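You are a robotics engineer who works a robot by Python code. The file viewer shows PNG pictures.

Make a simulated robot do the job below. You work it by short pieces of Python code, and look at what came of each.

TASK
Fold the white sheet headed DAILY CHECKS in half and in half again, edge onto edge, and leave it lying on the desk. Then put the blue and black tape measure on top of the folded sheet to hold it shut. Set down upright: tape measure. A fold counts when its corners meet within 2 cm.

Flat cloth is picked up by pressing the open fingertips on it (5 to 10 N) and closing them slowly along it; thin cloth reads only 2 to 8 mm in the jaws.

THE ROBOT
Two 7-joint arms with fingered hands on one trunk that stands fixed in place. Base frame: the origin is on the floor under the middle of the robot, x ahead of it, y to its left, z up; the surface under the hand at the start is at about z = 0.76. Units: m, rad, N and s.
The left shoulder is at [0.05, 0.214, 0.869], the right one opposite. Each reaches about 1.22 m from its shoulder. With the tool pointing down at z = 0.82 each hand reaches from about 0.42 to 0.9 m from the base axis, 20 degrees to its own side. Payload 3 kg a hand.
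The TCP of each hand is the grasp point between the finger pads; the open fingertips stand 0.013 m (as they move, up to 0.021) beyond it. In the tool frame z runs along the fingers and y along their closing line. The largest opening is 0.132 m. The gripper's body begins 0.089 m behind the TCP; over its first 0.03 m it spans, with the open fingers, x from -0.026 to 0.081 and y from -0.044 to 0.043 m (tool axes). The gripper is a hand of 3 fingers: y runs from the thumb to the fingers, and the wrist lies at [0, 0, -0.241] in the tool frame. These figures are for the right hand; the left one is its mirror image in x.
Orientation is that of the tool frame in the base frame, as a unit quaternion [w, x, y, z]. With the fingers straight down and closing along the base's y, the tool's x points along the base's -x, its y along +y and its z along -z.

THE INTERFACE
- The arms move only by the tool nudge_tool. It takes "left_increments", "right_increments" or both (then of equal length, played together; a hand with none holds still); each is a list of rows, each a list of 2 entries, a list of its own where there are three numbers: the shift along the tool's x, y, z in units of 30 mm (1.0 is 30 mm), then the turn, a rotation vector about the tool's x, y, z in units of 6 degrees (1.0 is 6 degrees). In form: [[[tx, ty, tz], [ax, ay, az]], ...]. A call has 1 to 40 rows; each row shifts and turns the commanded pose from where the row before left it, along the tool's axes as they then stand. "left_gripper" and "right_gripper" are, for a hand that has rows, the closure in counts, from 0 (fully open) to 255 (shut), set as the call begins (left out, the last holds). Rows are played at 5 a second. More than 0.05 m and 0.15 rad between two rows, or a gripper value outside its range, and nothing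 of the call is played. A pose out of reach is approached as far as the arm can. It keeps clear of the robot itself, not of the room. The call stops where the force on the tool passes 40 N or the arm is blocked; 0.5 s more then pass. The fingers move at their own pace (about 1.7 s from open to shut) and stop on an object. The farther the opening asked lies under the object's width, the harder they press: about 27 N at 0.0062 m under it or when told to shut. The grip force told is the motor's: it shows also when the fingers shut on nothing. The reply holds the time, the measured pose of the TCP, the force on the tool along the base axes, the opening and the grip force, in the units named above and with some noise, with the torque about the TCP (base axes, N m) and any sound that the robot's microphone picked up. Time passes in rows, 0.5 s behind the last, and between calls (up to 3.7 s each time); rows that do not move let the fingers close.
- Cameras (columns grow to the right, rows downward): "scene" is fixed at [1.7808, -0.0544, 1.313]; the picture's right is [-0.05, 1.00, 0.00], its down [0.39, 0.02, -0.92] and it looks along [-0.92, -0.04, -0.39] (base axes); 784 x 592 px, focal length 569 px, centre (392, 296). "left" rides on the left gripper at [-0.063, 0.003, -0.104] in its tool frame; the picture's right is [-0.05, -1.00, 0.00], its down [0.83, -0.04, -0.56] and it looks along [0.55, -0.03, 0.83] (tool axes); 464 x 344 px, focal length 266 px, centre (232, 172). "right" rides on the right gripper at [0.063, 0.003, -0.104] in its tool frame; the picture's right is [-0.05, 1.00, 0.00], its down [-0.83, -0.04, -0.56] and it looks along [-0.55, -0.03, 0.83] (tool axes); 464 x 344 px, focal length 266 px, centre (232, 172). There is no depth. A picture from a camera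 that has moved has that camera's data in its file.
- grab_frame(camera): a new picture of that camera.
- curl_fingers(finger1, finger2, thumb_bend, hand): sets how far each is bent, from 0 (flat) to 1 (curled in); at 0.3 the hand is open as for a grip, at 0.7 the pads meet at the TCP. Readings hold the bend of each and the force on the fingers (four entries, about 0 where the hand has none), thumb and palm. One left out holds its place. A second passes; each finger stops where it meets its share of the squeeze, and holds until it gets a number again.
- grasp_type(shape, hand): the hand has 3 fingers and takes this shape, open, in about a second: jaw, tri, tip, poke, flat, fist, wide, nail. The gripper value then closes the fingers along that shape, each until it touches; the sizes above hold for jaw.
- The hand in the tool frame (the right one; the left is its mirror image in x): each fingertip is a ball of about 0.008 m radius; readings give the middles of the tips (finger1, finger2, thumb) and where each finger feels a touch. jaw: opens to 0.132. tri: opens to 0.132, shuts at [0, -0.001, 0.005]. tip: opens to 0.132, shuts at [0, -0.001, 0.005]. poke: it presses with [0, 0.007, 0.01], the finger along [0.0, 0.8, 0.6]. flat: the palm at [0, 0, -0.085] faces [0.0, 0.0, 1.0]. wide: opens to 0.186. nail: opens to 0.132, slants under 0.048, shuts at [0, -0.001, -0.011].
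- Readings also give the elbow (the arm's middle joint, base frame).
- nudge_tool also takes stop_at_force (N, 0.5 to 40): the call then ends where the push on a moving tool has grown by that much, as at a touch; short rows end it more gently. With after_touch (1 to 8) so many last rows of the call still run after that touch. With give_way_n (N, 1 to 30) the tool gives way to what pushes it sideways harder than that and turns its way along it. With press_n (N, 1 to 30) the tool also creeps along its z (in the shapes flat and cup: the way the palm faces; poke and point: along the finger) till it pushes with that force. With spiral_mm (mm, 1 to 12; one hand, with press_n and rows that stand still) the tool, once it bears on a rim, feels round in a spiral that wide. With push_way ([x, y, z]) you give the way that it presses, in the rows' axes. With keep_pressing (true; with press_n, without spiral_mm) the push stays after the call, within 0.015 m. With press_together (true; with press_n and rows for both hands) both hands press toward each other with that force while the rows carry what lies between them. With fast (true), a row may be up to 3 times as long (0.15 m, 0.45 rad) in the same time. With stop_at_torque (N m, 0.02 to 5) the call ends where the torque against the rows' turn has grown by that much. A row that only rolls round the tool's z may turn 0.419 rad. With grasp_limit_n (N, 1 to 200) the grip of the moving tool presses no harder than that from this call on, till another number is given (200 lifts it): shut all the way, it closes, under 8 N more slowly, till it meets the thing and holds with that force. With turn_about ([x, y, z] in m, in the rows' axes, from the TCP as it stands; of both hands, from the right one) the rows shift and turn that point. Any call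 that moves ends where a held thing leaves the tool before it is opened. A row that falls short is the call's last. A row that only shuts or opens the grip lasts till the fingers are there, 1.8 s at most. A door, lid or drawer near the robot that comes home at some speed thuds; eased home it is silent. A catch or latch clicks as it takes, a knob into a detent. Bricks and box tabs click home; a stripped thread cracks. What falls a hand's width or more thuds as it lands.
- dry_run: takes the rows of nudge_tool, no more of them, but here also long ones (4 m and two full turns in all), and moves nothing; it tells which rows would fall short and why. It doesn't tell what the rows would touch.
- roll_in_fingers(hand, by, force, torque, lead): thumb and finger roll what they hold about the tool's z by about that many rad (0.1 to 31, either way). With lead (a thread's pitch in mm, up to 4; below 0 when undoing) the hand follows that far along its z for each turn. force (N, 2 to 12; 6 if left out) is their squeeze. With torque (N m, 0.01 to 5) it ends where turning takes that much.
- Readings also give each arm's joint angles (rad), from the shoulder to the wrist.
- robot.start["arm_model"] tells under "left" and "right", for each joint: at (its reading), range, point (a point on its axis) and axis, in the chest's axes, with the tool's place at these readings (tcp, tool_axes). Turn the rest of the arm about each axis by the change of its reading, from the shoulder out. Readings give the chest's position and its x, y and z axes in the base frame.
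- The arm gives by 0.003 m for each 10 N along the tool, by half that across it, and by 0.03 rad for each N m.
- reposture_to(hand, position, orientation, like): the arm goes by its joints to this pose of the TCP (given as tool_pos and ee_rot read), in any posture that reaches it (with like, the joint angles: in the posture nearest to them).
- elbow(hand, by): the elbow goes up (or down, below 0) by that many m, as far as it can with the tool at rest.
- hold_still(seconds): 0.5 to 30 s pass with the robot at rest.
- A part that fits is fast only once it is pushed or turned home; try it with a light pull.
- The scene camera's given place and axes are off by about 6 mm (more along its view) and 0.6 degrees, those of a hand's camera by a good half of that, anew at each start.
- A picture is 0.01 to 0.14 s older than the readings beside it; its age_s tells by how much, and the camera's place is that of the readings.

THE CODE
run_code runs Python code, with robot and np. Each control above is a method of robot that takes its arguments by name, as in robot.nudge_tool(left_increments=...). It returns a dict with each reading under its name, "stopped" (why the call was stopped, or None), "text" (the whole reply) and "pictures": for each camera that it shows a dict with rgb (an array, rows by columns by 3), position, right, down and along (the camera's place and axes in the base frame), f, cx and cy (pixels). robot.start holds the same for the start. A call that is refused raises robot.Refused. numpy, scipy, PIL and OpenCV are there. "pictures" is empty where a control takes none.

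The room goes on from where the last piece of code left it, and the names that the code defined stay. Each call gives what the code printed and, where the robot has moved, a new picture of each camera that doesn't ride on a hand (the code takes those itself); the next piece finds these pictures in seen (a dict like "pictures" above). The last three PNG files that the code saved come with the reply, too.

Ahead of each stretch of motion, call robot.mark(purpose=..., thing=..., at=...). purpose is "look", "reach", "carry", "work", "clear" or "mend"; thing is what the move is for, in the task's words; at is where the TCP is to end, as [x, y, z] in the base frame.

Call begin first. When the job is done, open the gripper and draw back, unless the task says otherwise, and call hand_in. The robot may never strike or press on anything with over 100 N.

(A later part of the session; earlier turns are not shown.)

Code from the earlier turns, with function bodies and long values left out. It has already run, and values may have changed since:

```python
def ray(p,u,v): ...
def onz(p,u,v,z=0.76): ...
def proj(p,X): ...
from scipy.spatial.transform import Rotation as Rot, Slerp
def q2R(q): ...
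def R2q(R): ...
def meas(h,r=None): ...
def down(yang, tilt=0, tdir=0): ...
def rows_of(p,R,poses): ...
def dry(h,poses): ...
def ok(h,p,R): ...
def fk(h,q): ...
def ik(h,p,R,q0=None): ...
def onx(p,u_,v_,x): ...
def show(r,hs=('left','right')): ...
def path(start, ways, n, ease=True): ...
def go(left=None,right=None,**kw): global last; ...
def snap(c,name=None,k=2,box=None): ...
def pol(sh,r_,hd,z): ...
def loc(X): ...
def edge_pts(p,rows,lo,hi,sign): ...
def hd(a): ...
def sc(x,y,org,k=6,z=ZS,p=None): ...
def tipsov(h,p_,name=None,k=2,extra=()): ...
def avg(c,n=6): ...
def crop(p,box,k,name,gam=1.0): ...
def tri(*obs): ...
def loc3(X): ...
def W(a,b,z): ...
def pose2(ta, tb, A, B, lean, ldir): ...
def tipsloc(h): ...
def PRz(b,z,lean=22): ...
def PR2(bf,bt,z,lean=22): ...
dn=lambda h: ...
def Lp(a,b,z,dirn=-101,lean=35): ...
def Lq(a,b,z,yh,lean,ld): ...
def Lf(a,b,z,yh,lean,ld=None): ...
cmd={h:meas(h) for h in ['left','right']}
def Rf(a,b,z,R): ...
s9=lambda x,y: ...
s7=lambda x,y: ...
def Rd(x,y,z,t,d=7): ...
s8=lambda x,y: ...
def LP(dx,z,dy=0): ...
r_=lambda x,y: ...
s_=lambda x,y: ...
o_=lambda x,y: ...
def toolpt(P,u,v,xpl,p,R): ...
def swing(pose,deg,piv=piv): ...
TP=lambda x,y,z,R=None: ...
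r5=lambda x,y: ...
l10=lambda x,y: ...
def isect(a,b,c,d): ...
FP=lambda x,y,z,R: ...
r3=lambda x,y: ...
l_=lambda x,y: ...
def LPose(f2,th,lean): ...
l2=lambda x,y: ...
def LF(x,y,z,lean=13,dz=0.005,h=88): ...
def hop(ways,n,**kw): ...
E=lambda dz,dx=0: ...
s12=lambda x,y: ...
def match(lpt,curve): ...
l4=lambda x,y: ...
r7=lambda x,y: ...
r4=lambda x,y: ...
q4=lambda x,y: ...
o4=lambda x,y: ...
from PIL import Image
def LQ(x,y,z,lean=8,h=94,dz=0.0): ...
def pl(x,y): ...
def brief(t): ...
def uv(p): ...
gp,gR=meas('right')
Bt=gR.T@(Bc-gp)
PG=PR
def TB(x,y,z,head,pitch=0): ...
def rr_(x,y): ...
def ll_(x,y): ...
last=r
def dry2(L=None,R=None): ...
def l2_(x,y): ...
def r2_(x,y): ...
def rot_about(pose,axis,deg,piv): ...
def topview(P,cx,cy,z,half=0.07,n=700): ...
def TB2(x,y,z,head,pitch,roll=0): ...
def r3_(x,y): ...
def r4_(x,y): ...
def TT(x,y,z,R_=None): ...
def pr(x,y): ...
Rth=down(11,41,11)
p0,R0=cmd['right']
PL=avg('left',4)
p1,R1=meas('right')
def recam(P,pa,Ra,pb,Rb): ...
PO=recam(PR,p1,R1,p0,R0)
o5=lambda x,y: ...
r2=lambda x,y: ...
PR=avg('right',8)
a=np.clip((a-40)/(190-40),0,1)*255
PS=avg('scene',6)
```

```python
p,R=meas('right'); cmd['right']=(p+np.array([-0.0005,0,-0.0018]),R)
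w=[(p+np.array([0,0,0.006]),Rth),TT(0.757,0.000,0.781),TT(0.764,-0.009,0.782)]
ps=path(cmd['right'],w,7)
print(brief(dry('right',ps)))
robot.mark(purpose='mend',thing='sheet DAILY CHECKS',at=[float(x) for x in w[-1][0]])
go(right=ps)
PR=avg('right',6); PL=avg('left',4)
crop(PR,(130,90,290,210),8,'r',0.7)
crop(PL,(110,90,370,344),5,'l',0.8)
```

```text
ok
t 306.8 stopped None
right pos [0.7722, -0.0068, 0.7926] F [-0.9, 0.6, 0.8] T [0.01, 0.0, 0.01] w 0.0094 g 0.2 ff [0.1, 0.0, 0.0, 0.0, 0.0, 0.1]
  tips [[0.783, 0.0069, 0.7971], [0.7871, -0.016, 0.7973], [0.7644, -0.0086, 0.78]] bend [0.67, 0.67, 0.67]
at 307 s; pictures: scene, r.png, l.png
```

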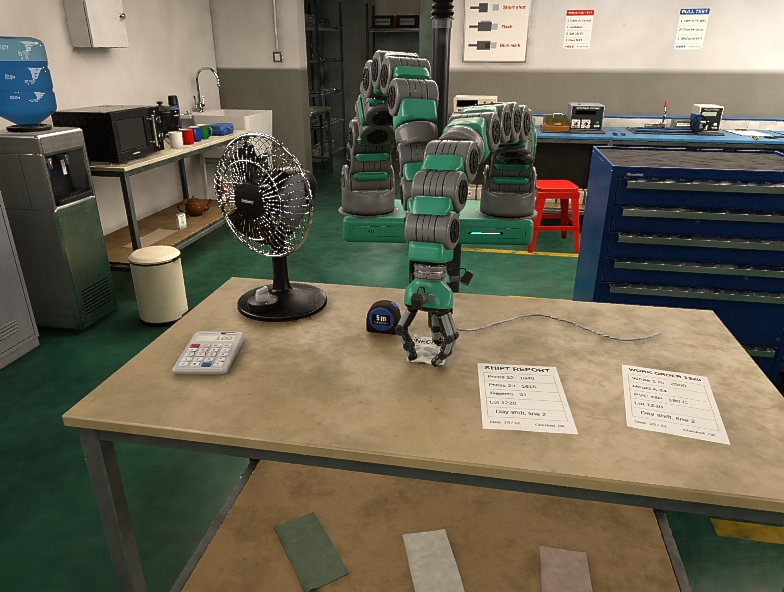

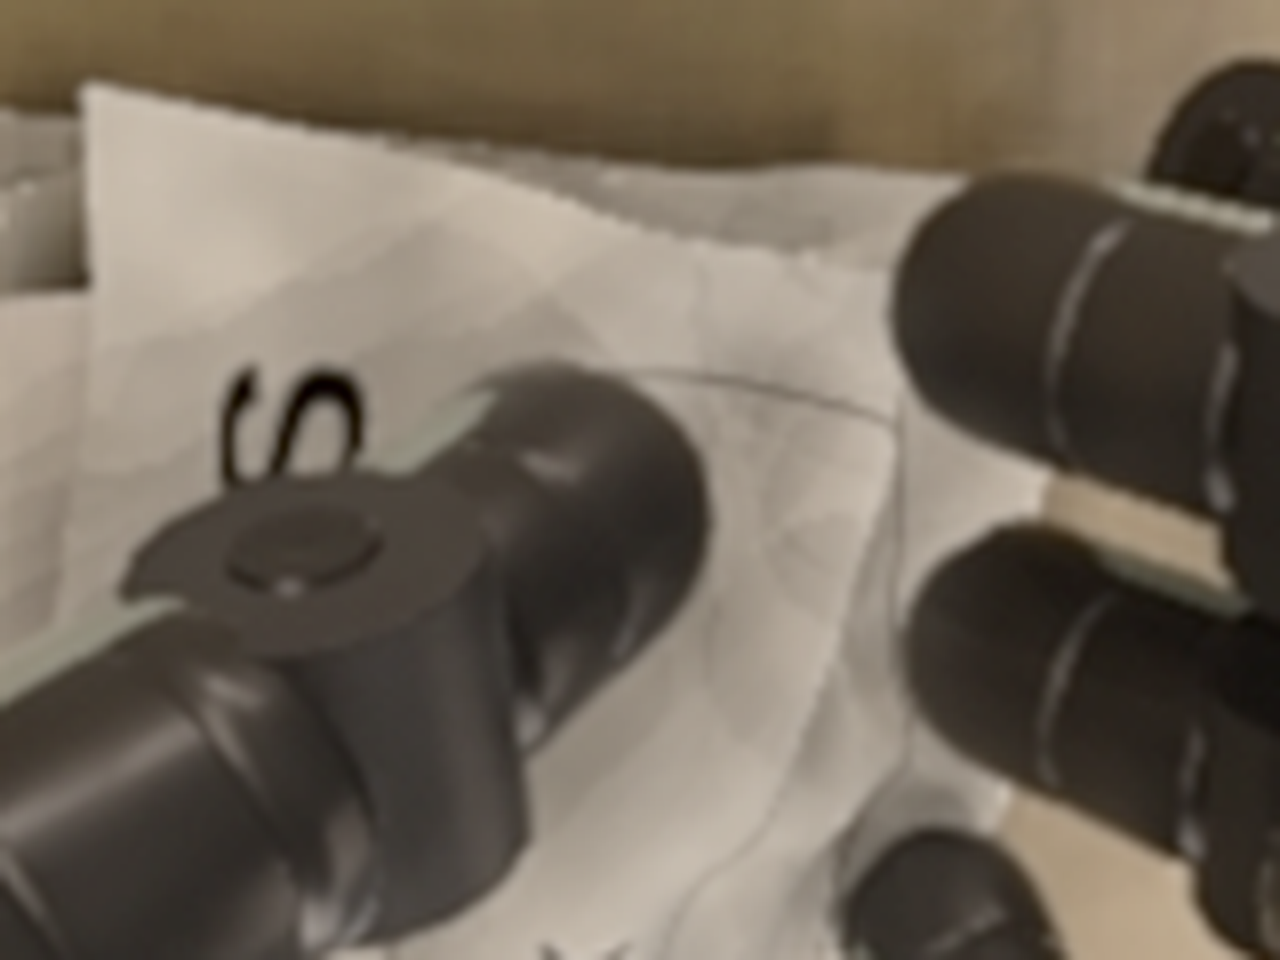

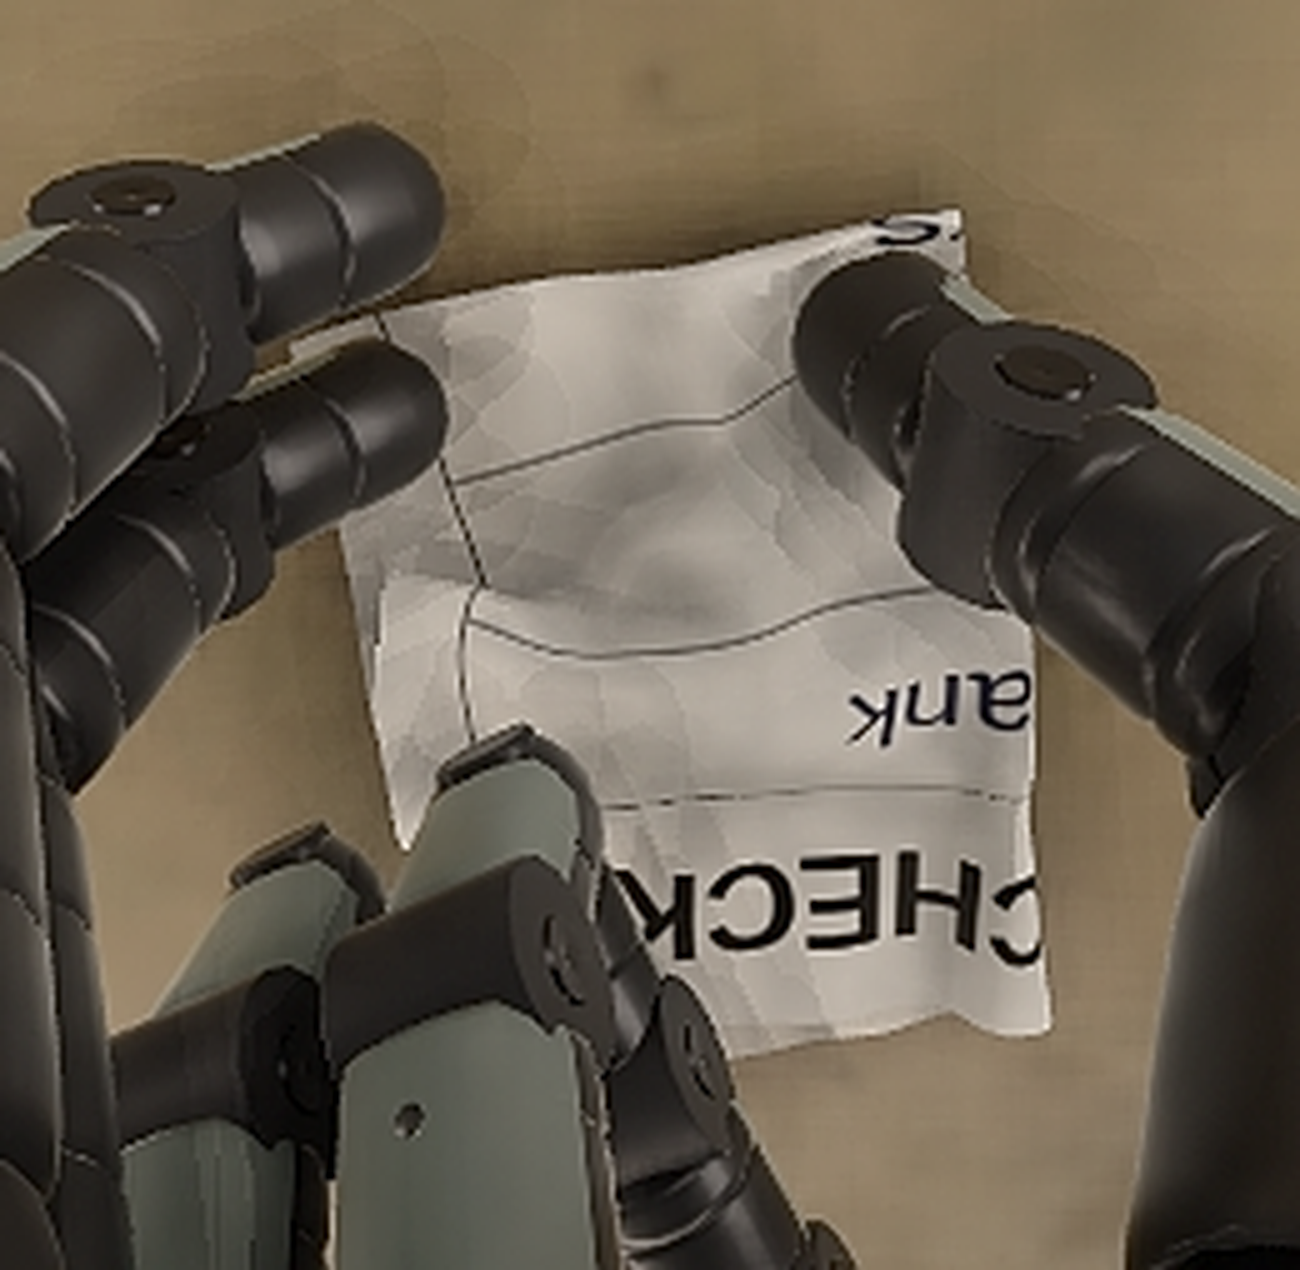

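```python
crop(PR,(90,80,190,180),12,'r',0.7)
crop(PR,(60,60,330,344),4,'r2',0.7)
```

```text
at 307 s; pictures: r.png, r2.png
```

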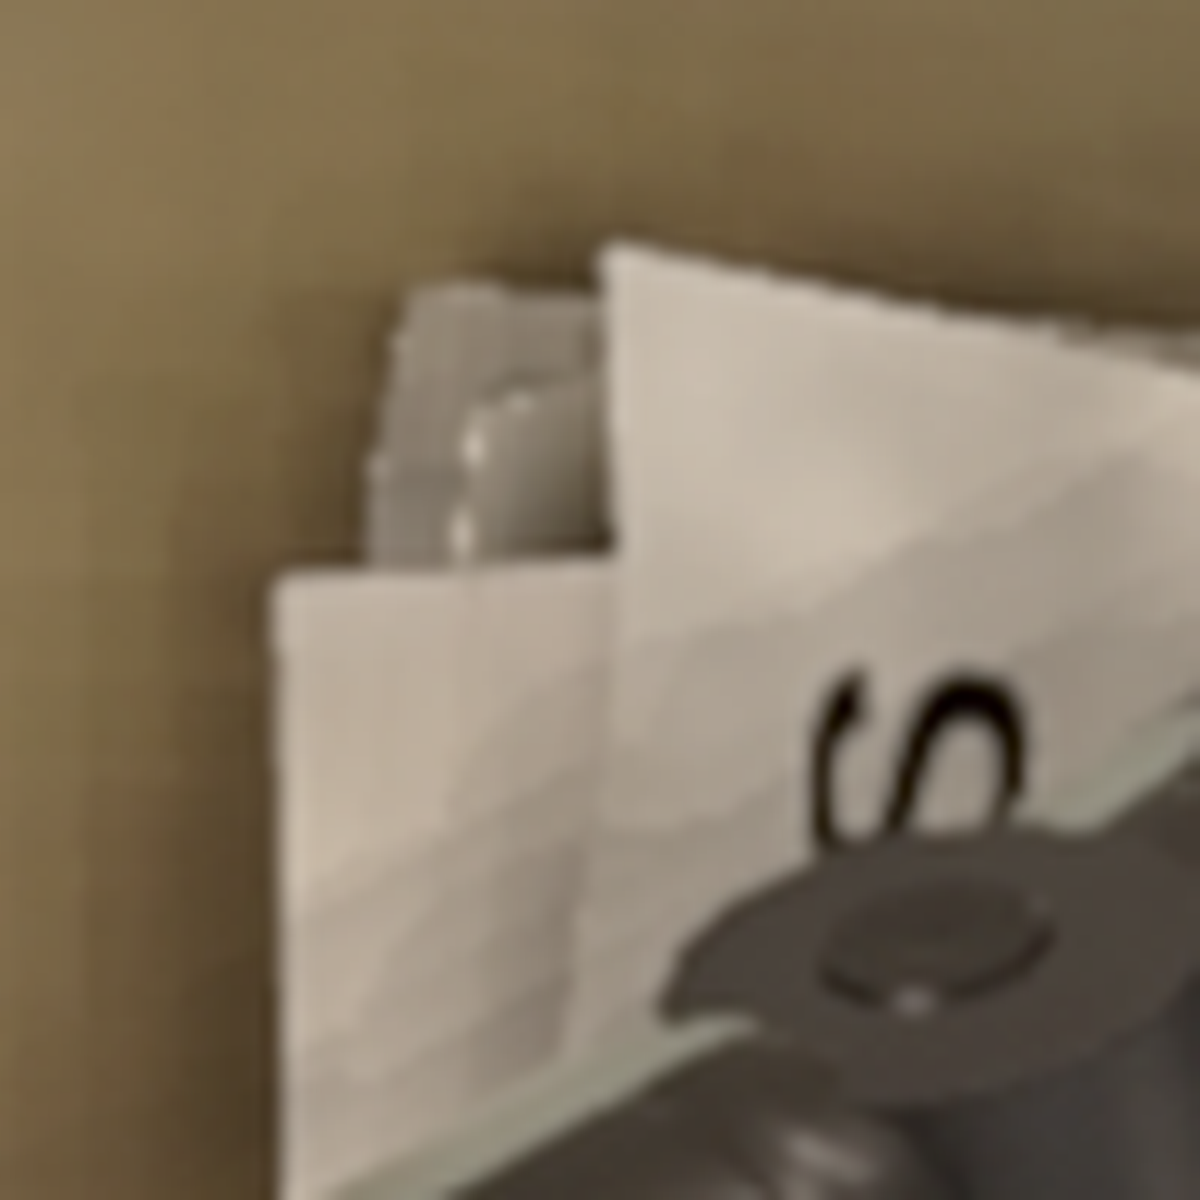

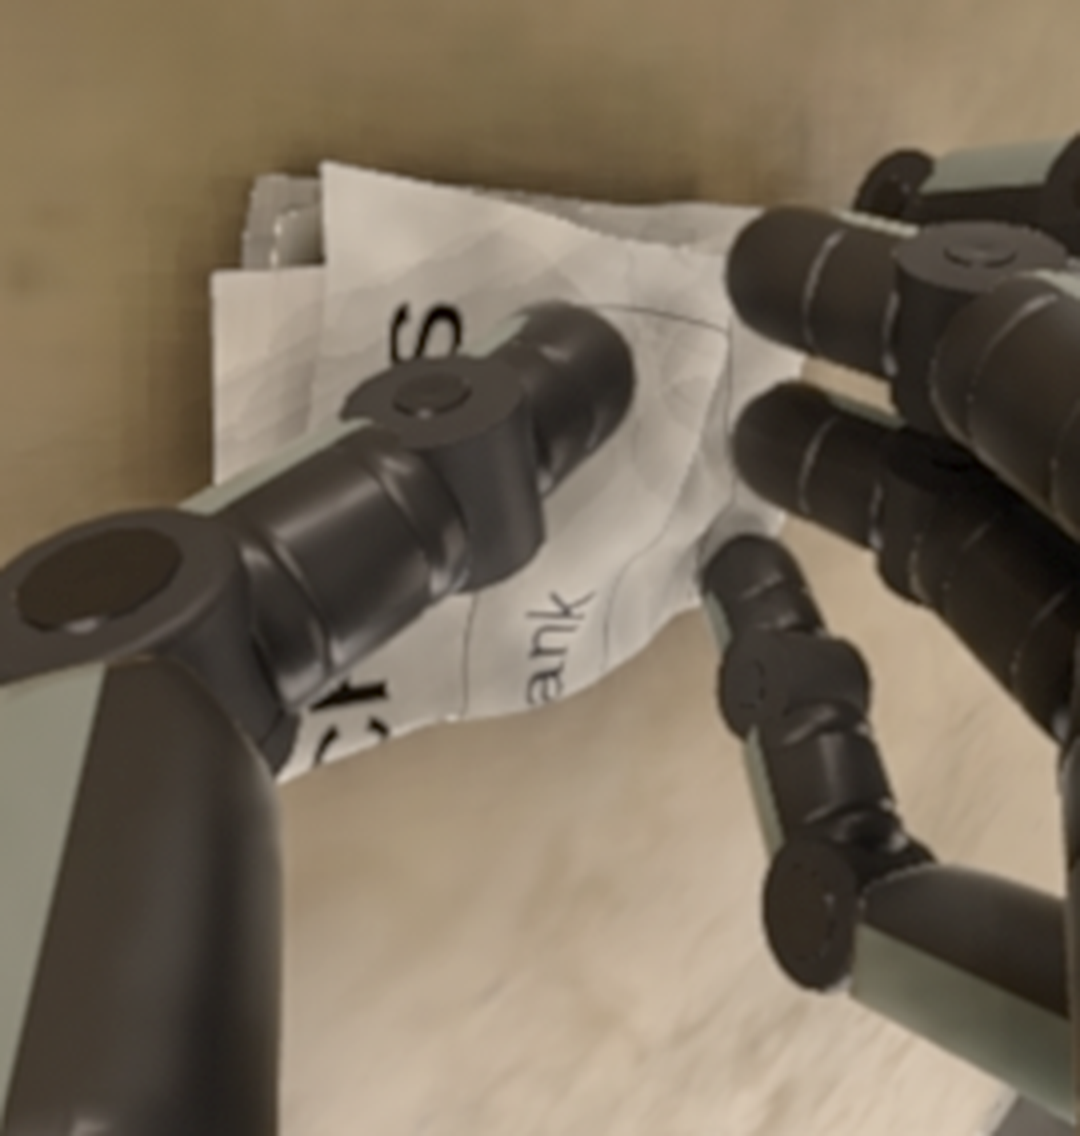

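```python
q=lambda x,y:(90+x/12,80+y/12)
C={'foot':(415,287),'leaf':(472,408),'inner':(275,577),'outer':(607,241)}
print('cam',np.round(PR['position'],4))
for k,v in C.items():
    print(k,[onz(PR,*q(*v),z).round(4).tolist() for z in (0.761,0.765,0.77,0.775)])
PRa=PR
PS=avg('scene',6); crop(PS,(385,300,475,380),12,'s',0.7)
```

```text
cam [0.6951 0.0408 0.8738]
foot [[0.7365, 0.0131, 0.761], [0.735, 0.014, 0.765], [0.7332, 0.0153, 0.77], [0.7313, 0.0165, 0.775]]
leaf [[0.7381, 0.0086, 0.761], [0.7366, 0.0098, 0.765], [0.7347, 0.0112, 0.77], [0.7328, 0.0126, 0.775]]
inner [[0.7307, 0.0033, 0.761], [0.7294, 0.0047, 0.765], [0.7279, 0.0063, 0.77], [0.7263, 0.008, 0.775]]
outer [[0.7435, 0.0142, 0.761], [0.7418, 0.0151, 0.765], [0.7396, 0.0163, 0.77], [0.7375, 0.0175, 0.775]]
at 307 s; pictures: s.png
```

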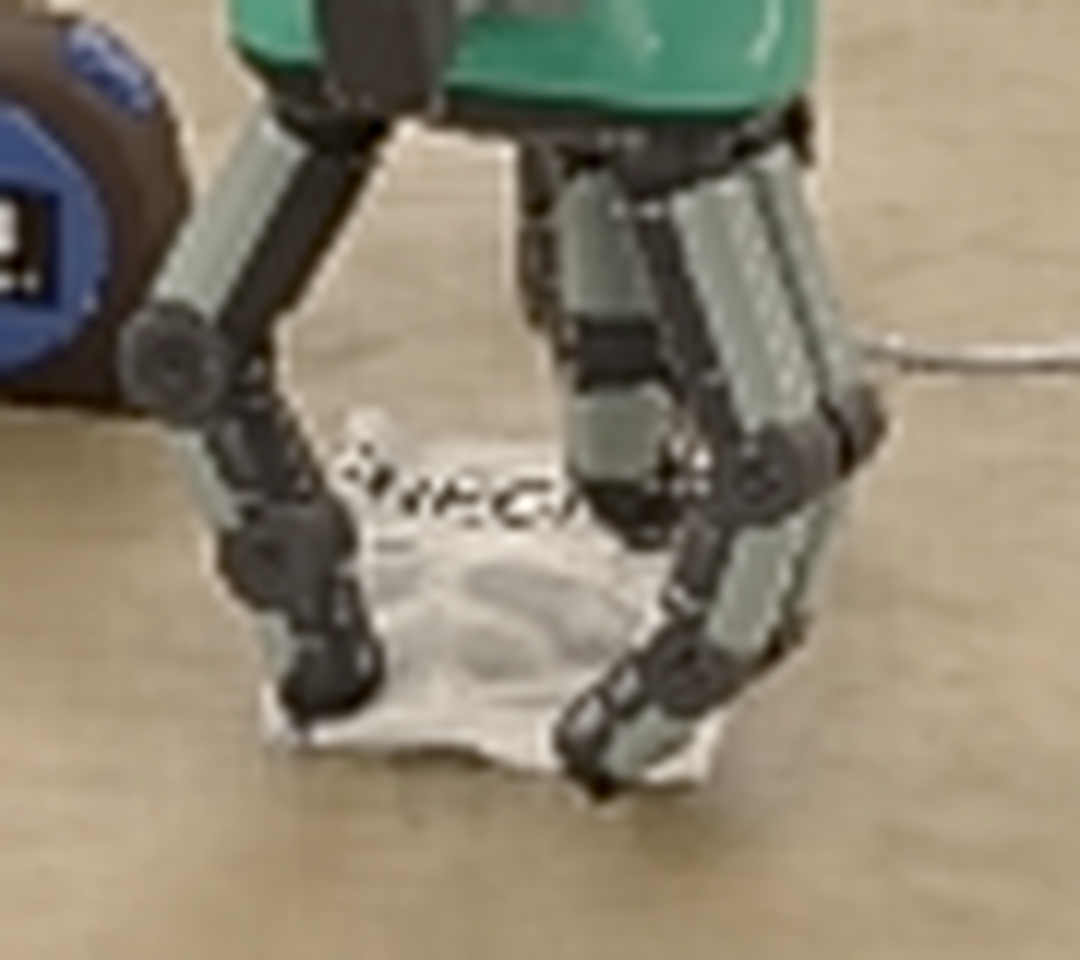

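```python
w=TT(0.7644,-0.006,0.7705)
robot.mark(purpose='mend',thing='sheet DAILY CHECKS',at=[float(x) for x in w[0]])
go(right=path(cmd['right'],[w],4)+[w]*5,press_n=10,push_way=dn('right'),keep_pressing=True)
PR=avg('right',6); PL=avg('left',4)
crop(PR,(90,80,210,190),10,'r',0.7)
crop(PL,(110,90,370,344),5,'l',0.8)
```

```text
t 309.1 stopped None
right pos [0.7728, -0.0051, 0.779] F [0.0, -4.9, 15.3] T [-0.06, 0.04, -0.01] w 0.0092 g 0.1 ff [0.1, 0.1, 0.0, 0.0, 0.1, 0.0]
  tips [[0.7836, 0.0086, 0.7835], [0.7881, -0.0138, 0.7832], [0.7655, -0.0063, 0.7688]] bend [0.67, 0.67, 0.67]
at 309 s; pictures: scene, r.png, l.png
```

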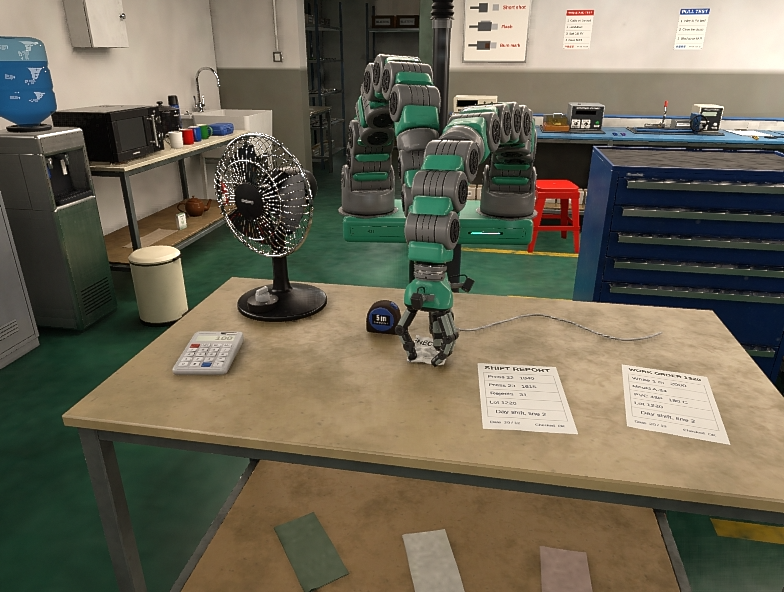

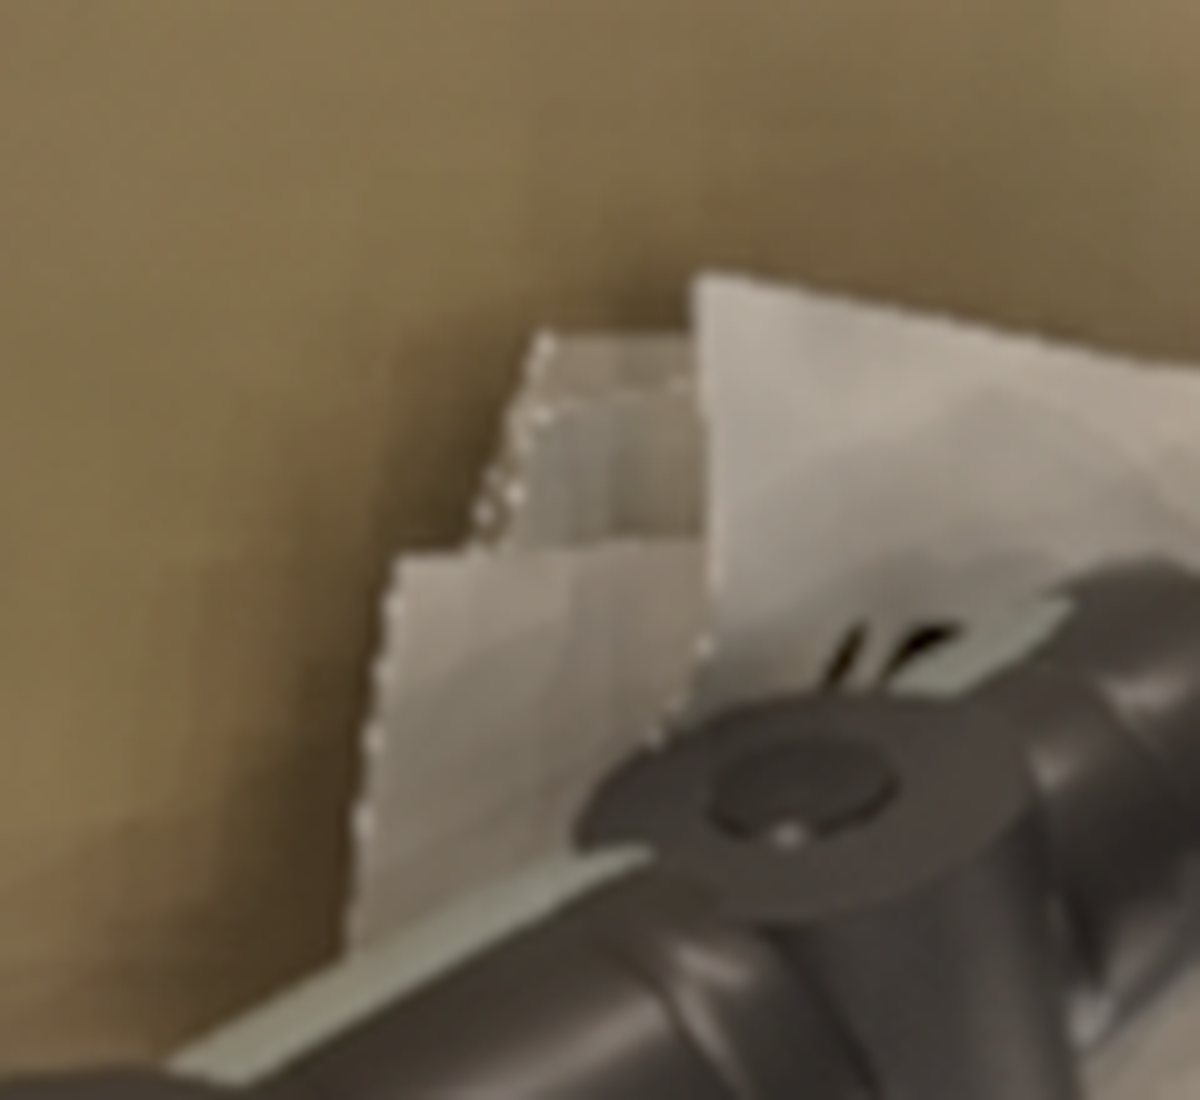

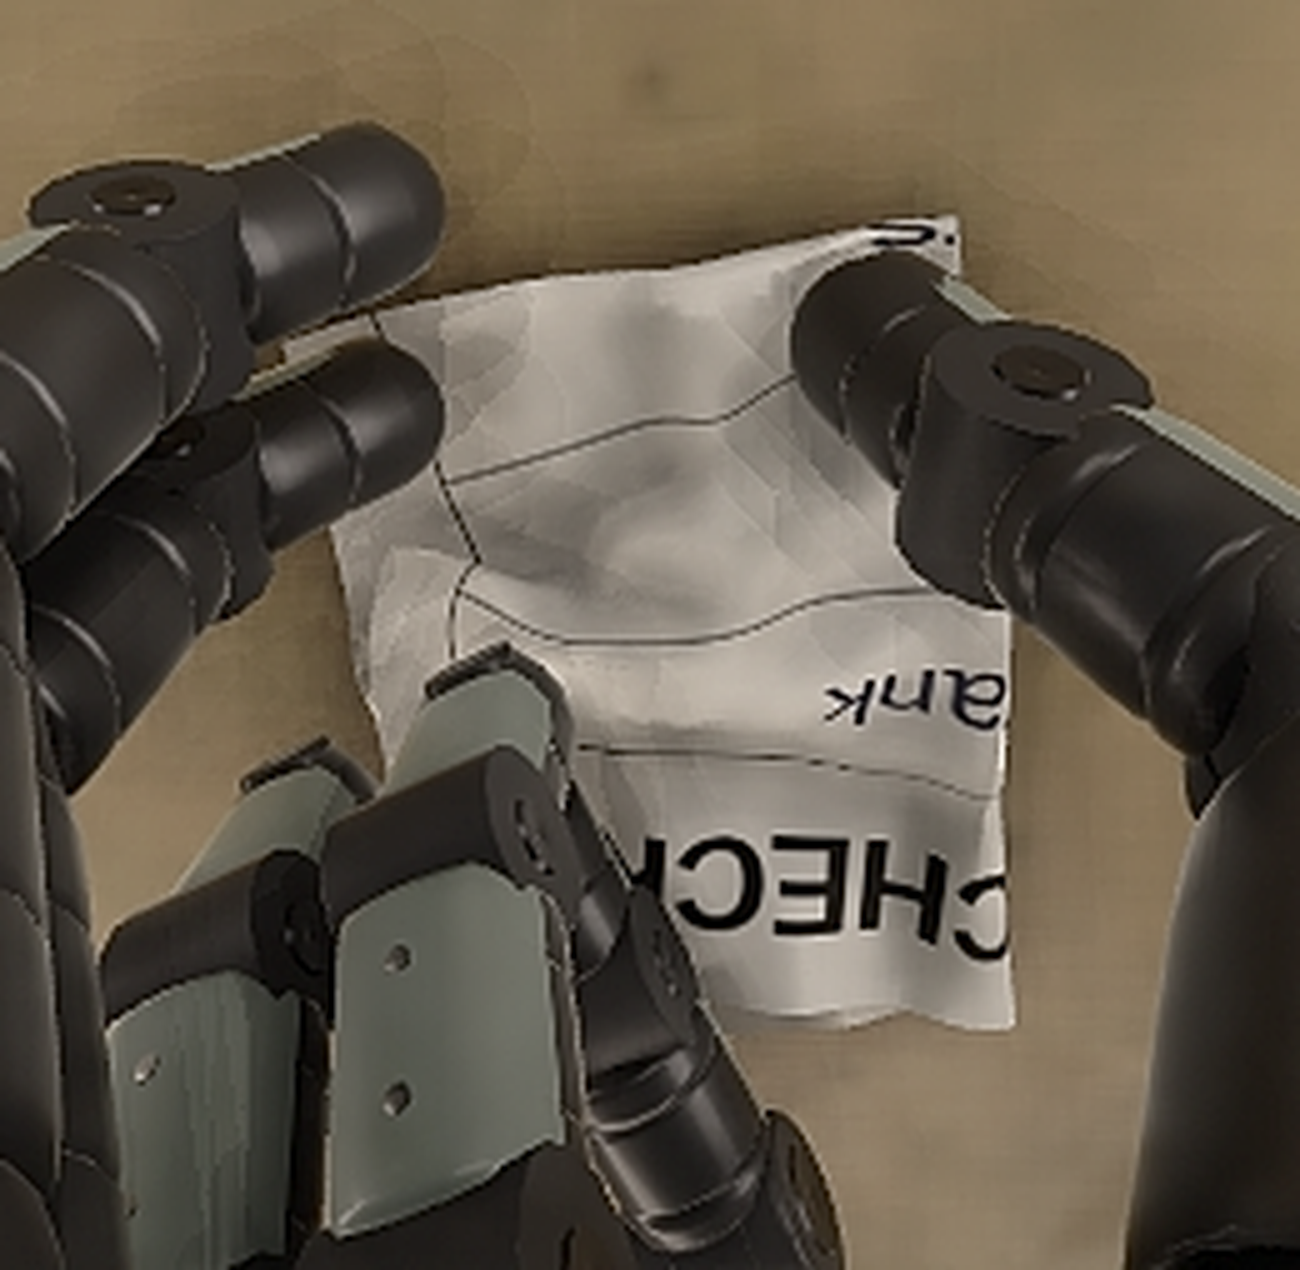

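```python
q=lambda x,y:(90+x/10,80+y/10)
def corners(C,zs=(0.761,0.765,0.77)):
    for k,v in C.items(): print(k,[onz(PR,*q(*v),z).round(4).tolist()[:2] for z in zs])
    for z in zs[:2]:
        X={k:onz(PR,*q(*v),z) for k,v in C.items()}; ks=list(X)
        print(z,{a+'-'+b:round(1000*np.linalg.norm(X[a]-X[b]),1) for i,a in enumerate(ks) for b in ks[i+1:]})
corners({'foot':(540,333),'leaf':(535,405),'inner':(395,562),'outer':(695,272)})
p0,R0=cmd['right']
tgt=p0+0.007*hd(182)
robot.mark(purpose='mend',thing='sheet DAILY CHECKS',at=[float(x) for x in tgt])
go(right=path(cmd['right'],[(tgt,R0)],6)+[(tgt,R0)],press_n=12,push_way=dn('right'),keep_pressing=True)
show(last,['left'])
PR=avg('right',6); PL=avg('left',4)
crop(PR,(90,80,210,190),10,'r',0.7)
crop(PL,(110,90,370,344),5,'l',0.8)
```

```text
foot [[0.7408, 0.0156], [0.739, 0.0168], [0.7368, 0.0183]]
leaf [[0.7404, 0.0128], [0.7386, 0.0141], [0.7364, 0.0157]]
inner [[0.7344, 0.0074], [0.7329, 0.0089], [0.731, 0.0107]]
outer [[0.7473, 0.0174], [0.7453, 0.0185], [0.7427, 0.0199]]
0.761 {'foot-leaf': np.float64(2.8), 'foot-inner': np.float64(10.4), 'foot-outer': np.float64(6.8), 'leaf-inner': np.float64(8.1), 'leaf-outer': np.float64(8.3), 'inner-outer': np.float64(16.4)}
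0.765 {'foot-leaf': np.float64(2.7), 'foot-inner': np.float64(10.0), 'foot-outer': np.float64(6.5), 'leaf-inner': np.float64(7.8), 'leaf-outer': np.float64(8.0), 'inner-outer': np.float64(15.7)}
t 310.9 stopped None
right pos [0.7679, -0.0053, 0.779] F [6.4, -3.4, 12.8] T [-0.06, -0.11, 0.06] w 0.0094 g 0.1 ff [0.0, 0.0, 0.0, 0.1, 0.0, 0.0]
  tips [[0.7787, 0.0084, 0.7836], [0.7832, -0.0139, 0.7832], [0.7605, -0.0071, 0.7682]] bend [0.67, 0.67, 0.67]
t 310.9 stopped None
left pos [0.8209, -0.0355, 0.7757] F [-1.5, 1.1, 17.1] T [-0.01, 0.12, -0.04] w 0.0334 g 0.0 ff [0.0, 3.6, 0.0, 0.1, 7.1, 0.1]
  tips [[0.8416, -0.0166, 0.7747], [0.8205, -0.0082, 0.7695], [0.8126, -0.0596, 0.7708]] bend [0.6, 0.6, 0.6]
at 311 s; pictures: scene, r.png, l.png
```

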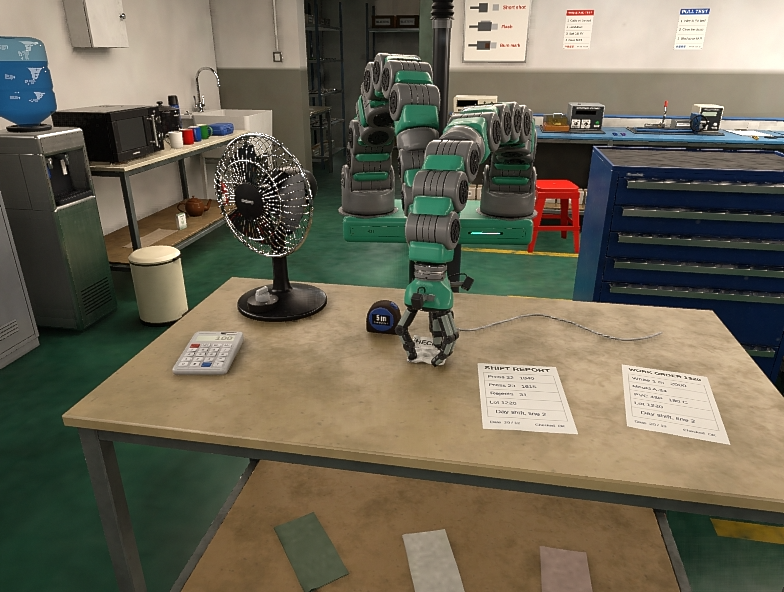

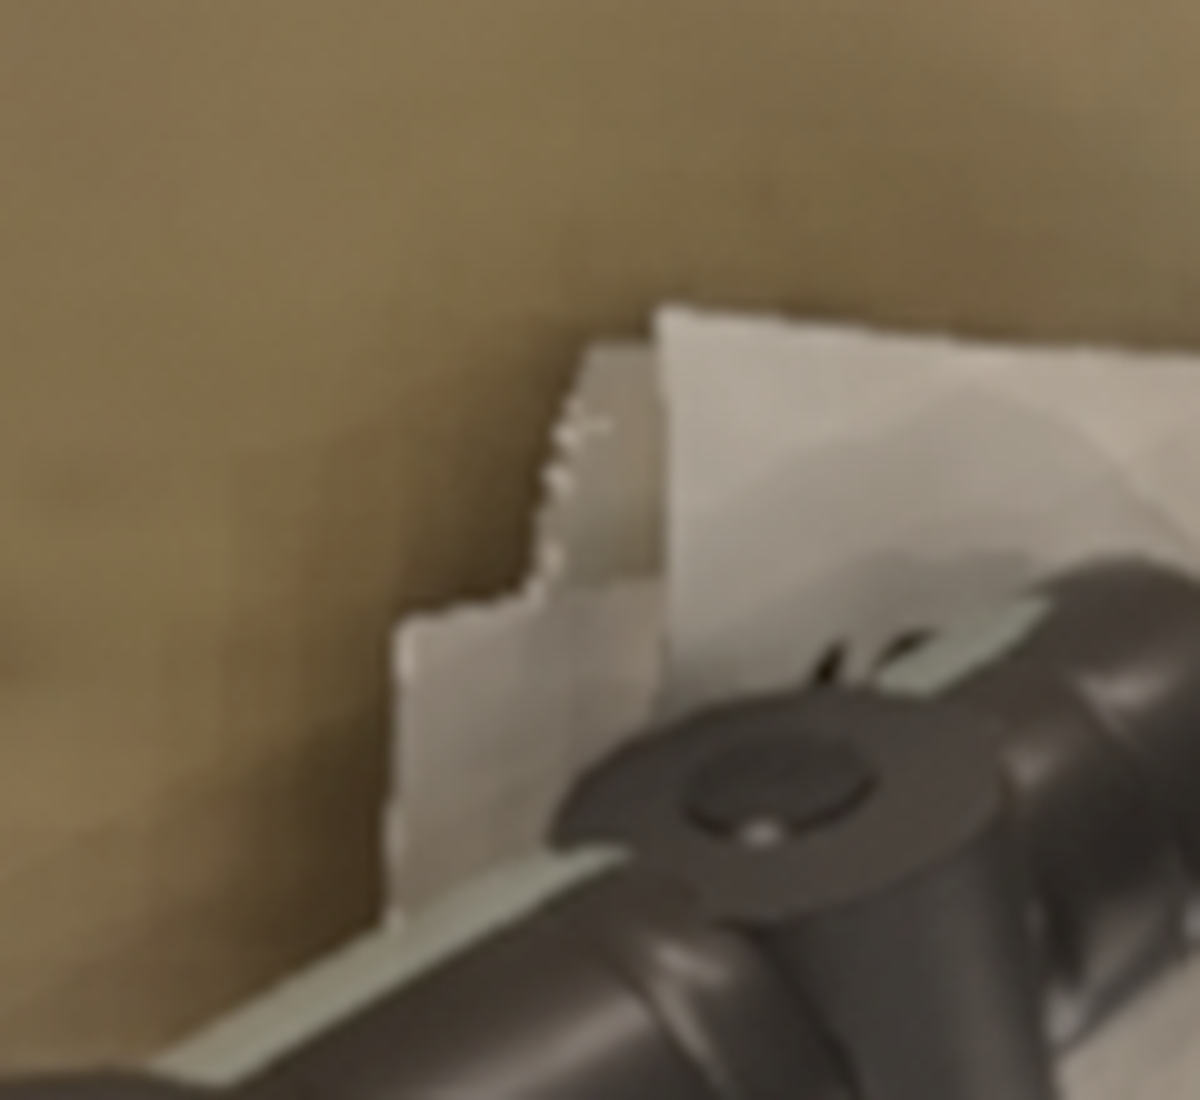

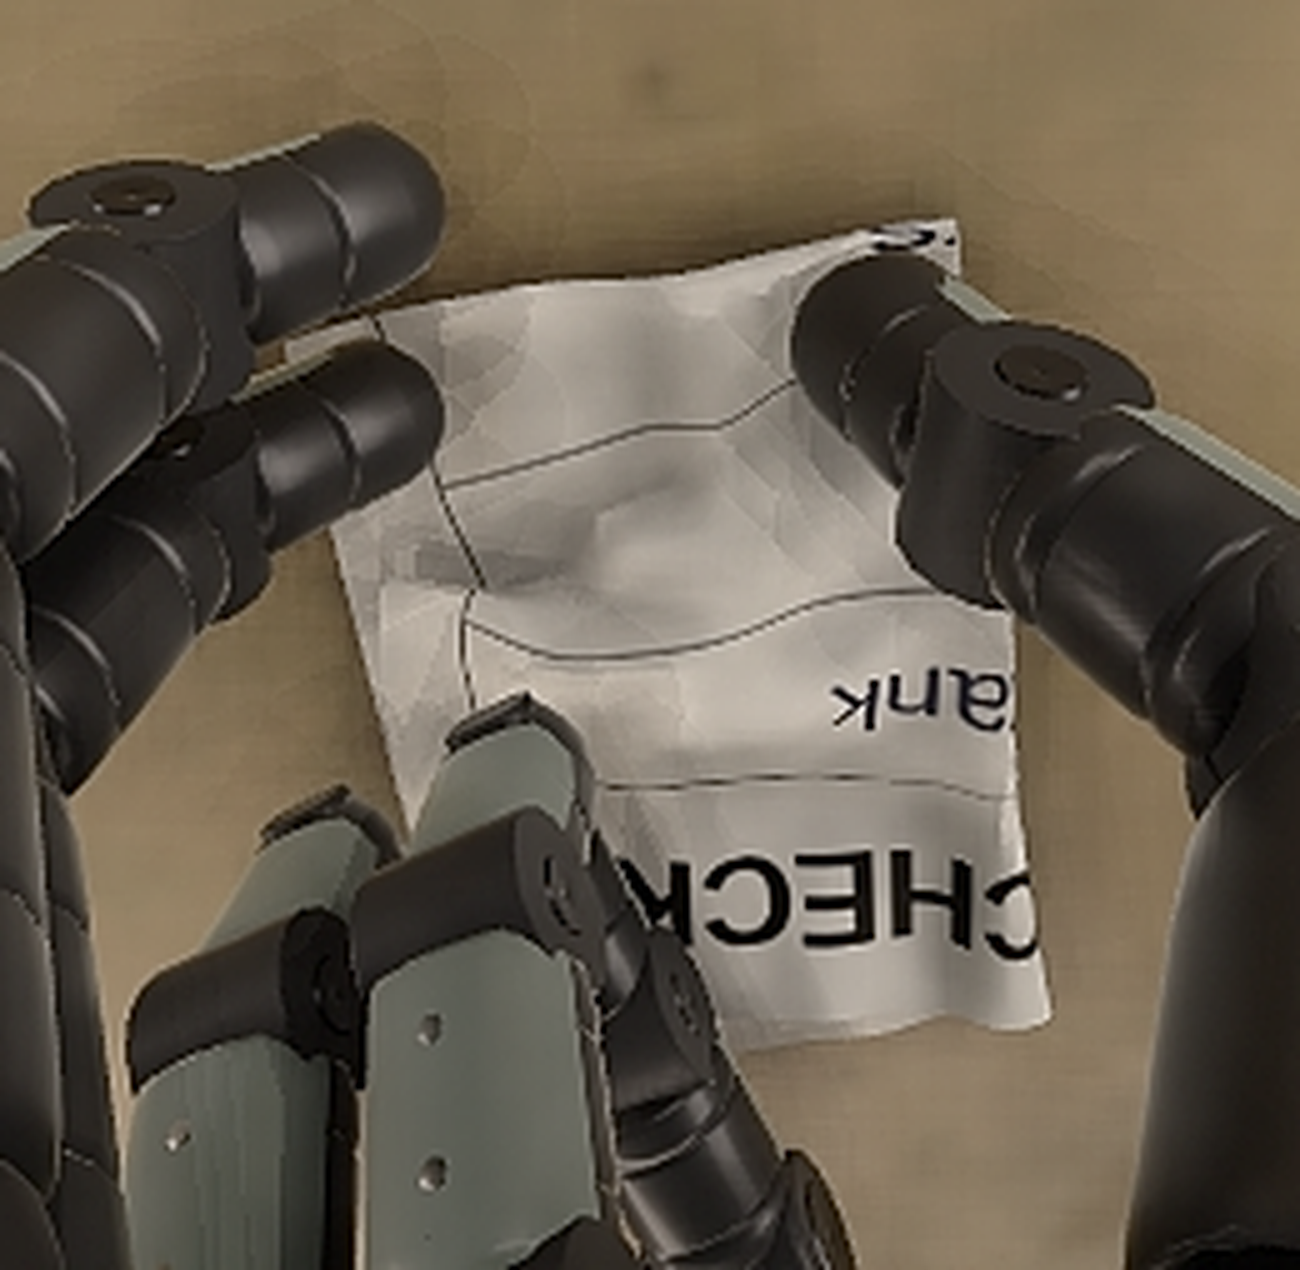

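```python
print(meas('right')[0], cmd['right'][0], last['t'])
PR=avg('right',6)
crop(PR,(90,80,210,190),10,'r',0.7)
corners({'foot':(590,343),'leaf':(565,428),'inner':(395,625),'outer':(657,307)})
```

```text
[ 0.7679 -0.0053  0.779 ] [ 0.7679 -0.0053  0.779 ] 310.9
foot [[0.7358, 0.015], [0.7339, 0.0162], [0.7315, 0.0177]]
leaf [[0.7346, 0.0117], [0.7327, 0.013], [0.7304, 0.0147]]
inner [[0.7271, 0.0047], [0.7256, 0.0063], [0.7237, 0.0083]]
outer [[0.7387, 0.0162], [0.7367, 0.0173], [0.7342, 0.0187]]
0.761 {'foot-leaf': np.float64(3.5), 'foot-inner': np.float64(13.5), 'foot-outer': np.float64(3.1), 'leaf-inner': np.float64(10.2), 'leaf-outer': np.float64(6.1), 'inner-outer': np.float64(16.3)}
0.765 {'foot-leaf': np.float64(3.4), 'foot-inner': np.float64(12.9), 'foot-outer': np.float64(3.0), 'leaf-inner': np.float64(9.8), 'leaf-outer': np.float64(5.8), 'inner-outer': np.float64(15.7)}
at 311 s; pictures: r.png
```

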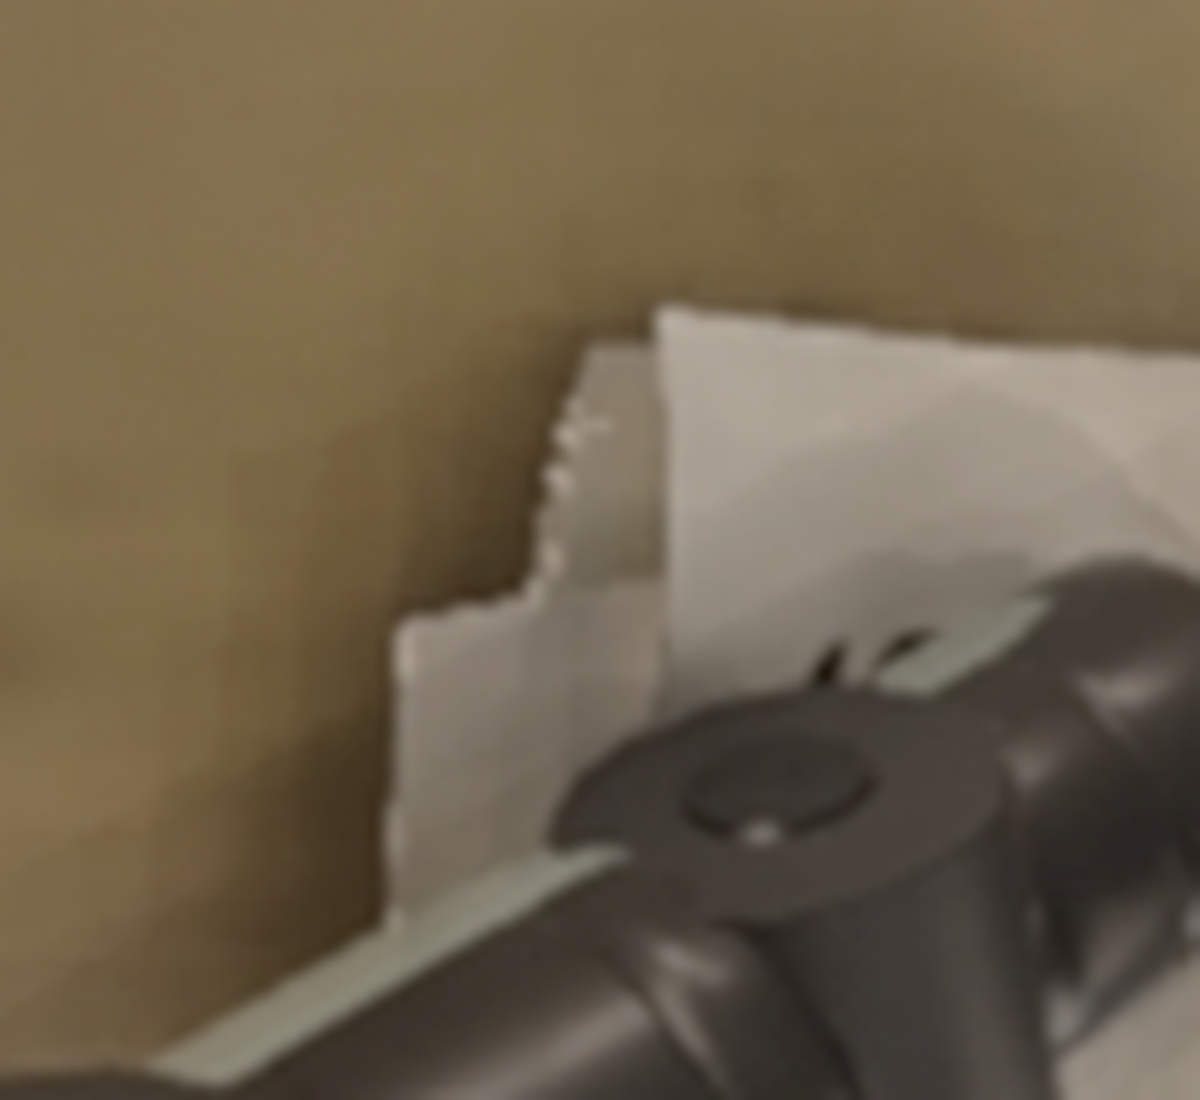

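```python
PS=avg('scene',8); crop(PS,(355,290,465,380),12,'s',0.6)
crop(PR,(0,0,464,344),3,'r2',0.7)
Image.fromarray(PG['rgb']).resize((464*3,344*3),Image.LANCZOS).save('g.png')
print('Bt',Bt,'gR',gR.round(3))
```

```text
Bt [-0.0187 -0.0009  0.0222] gR [[ 0.573 -0.553  0.605]
 [-0.376 -0.833 -0.406]
 [ 0.728  0.006 -0.685]]
at 311 s; pictures: s.png, r2.png, g.png
```

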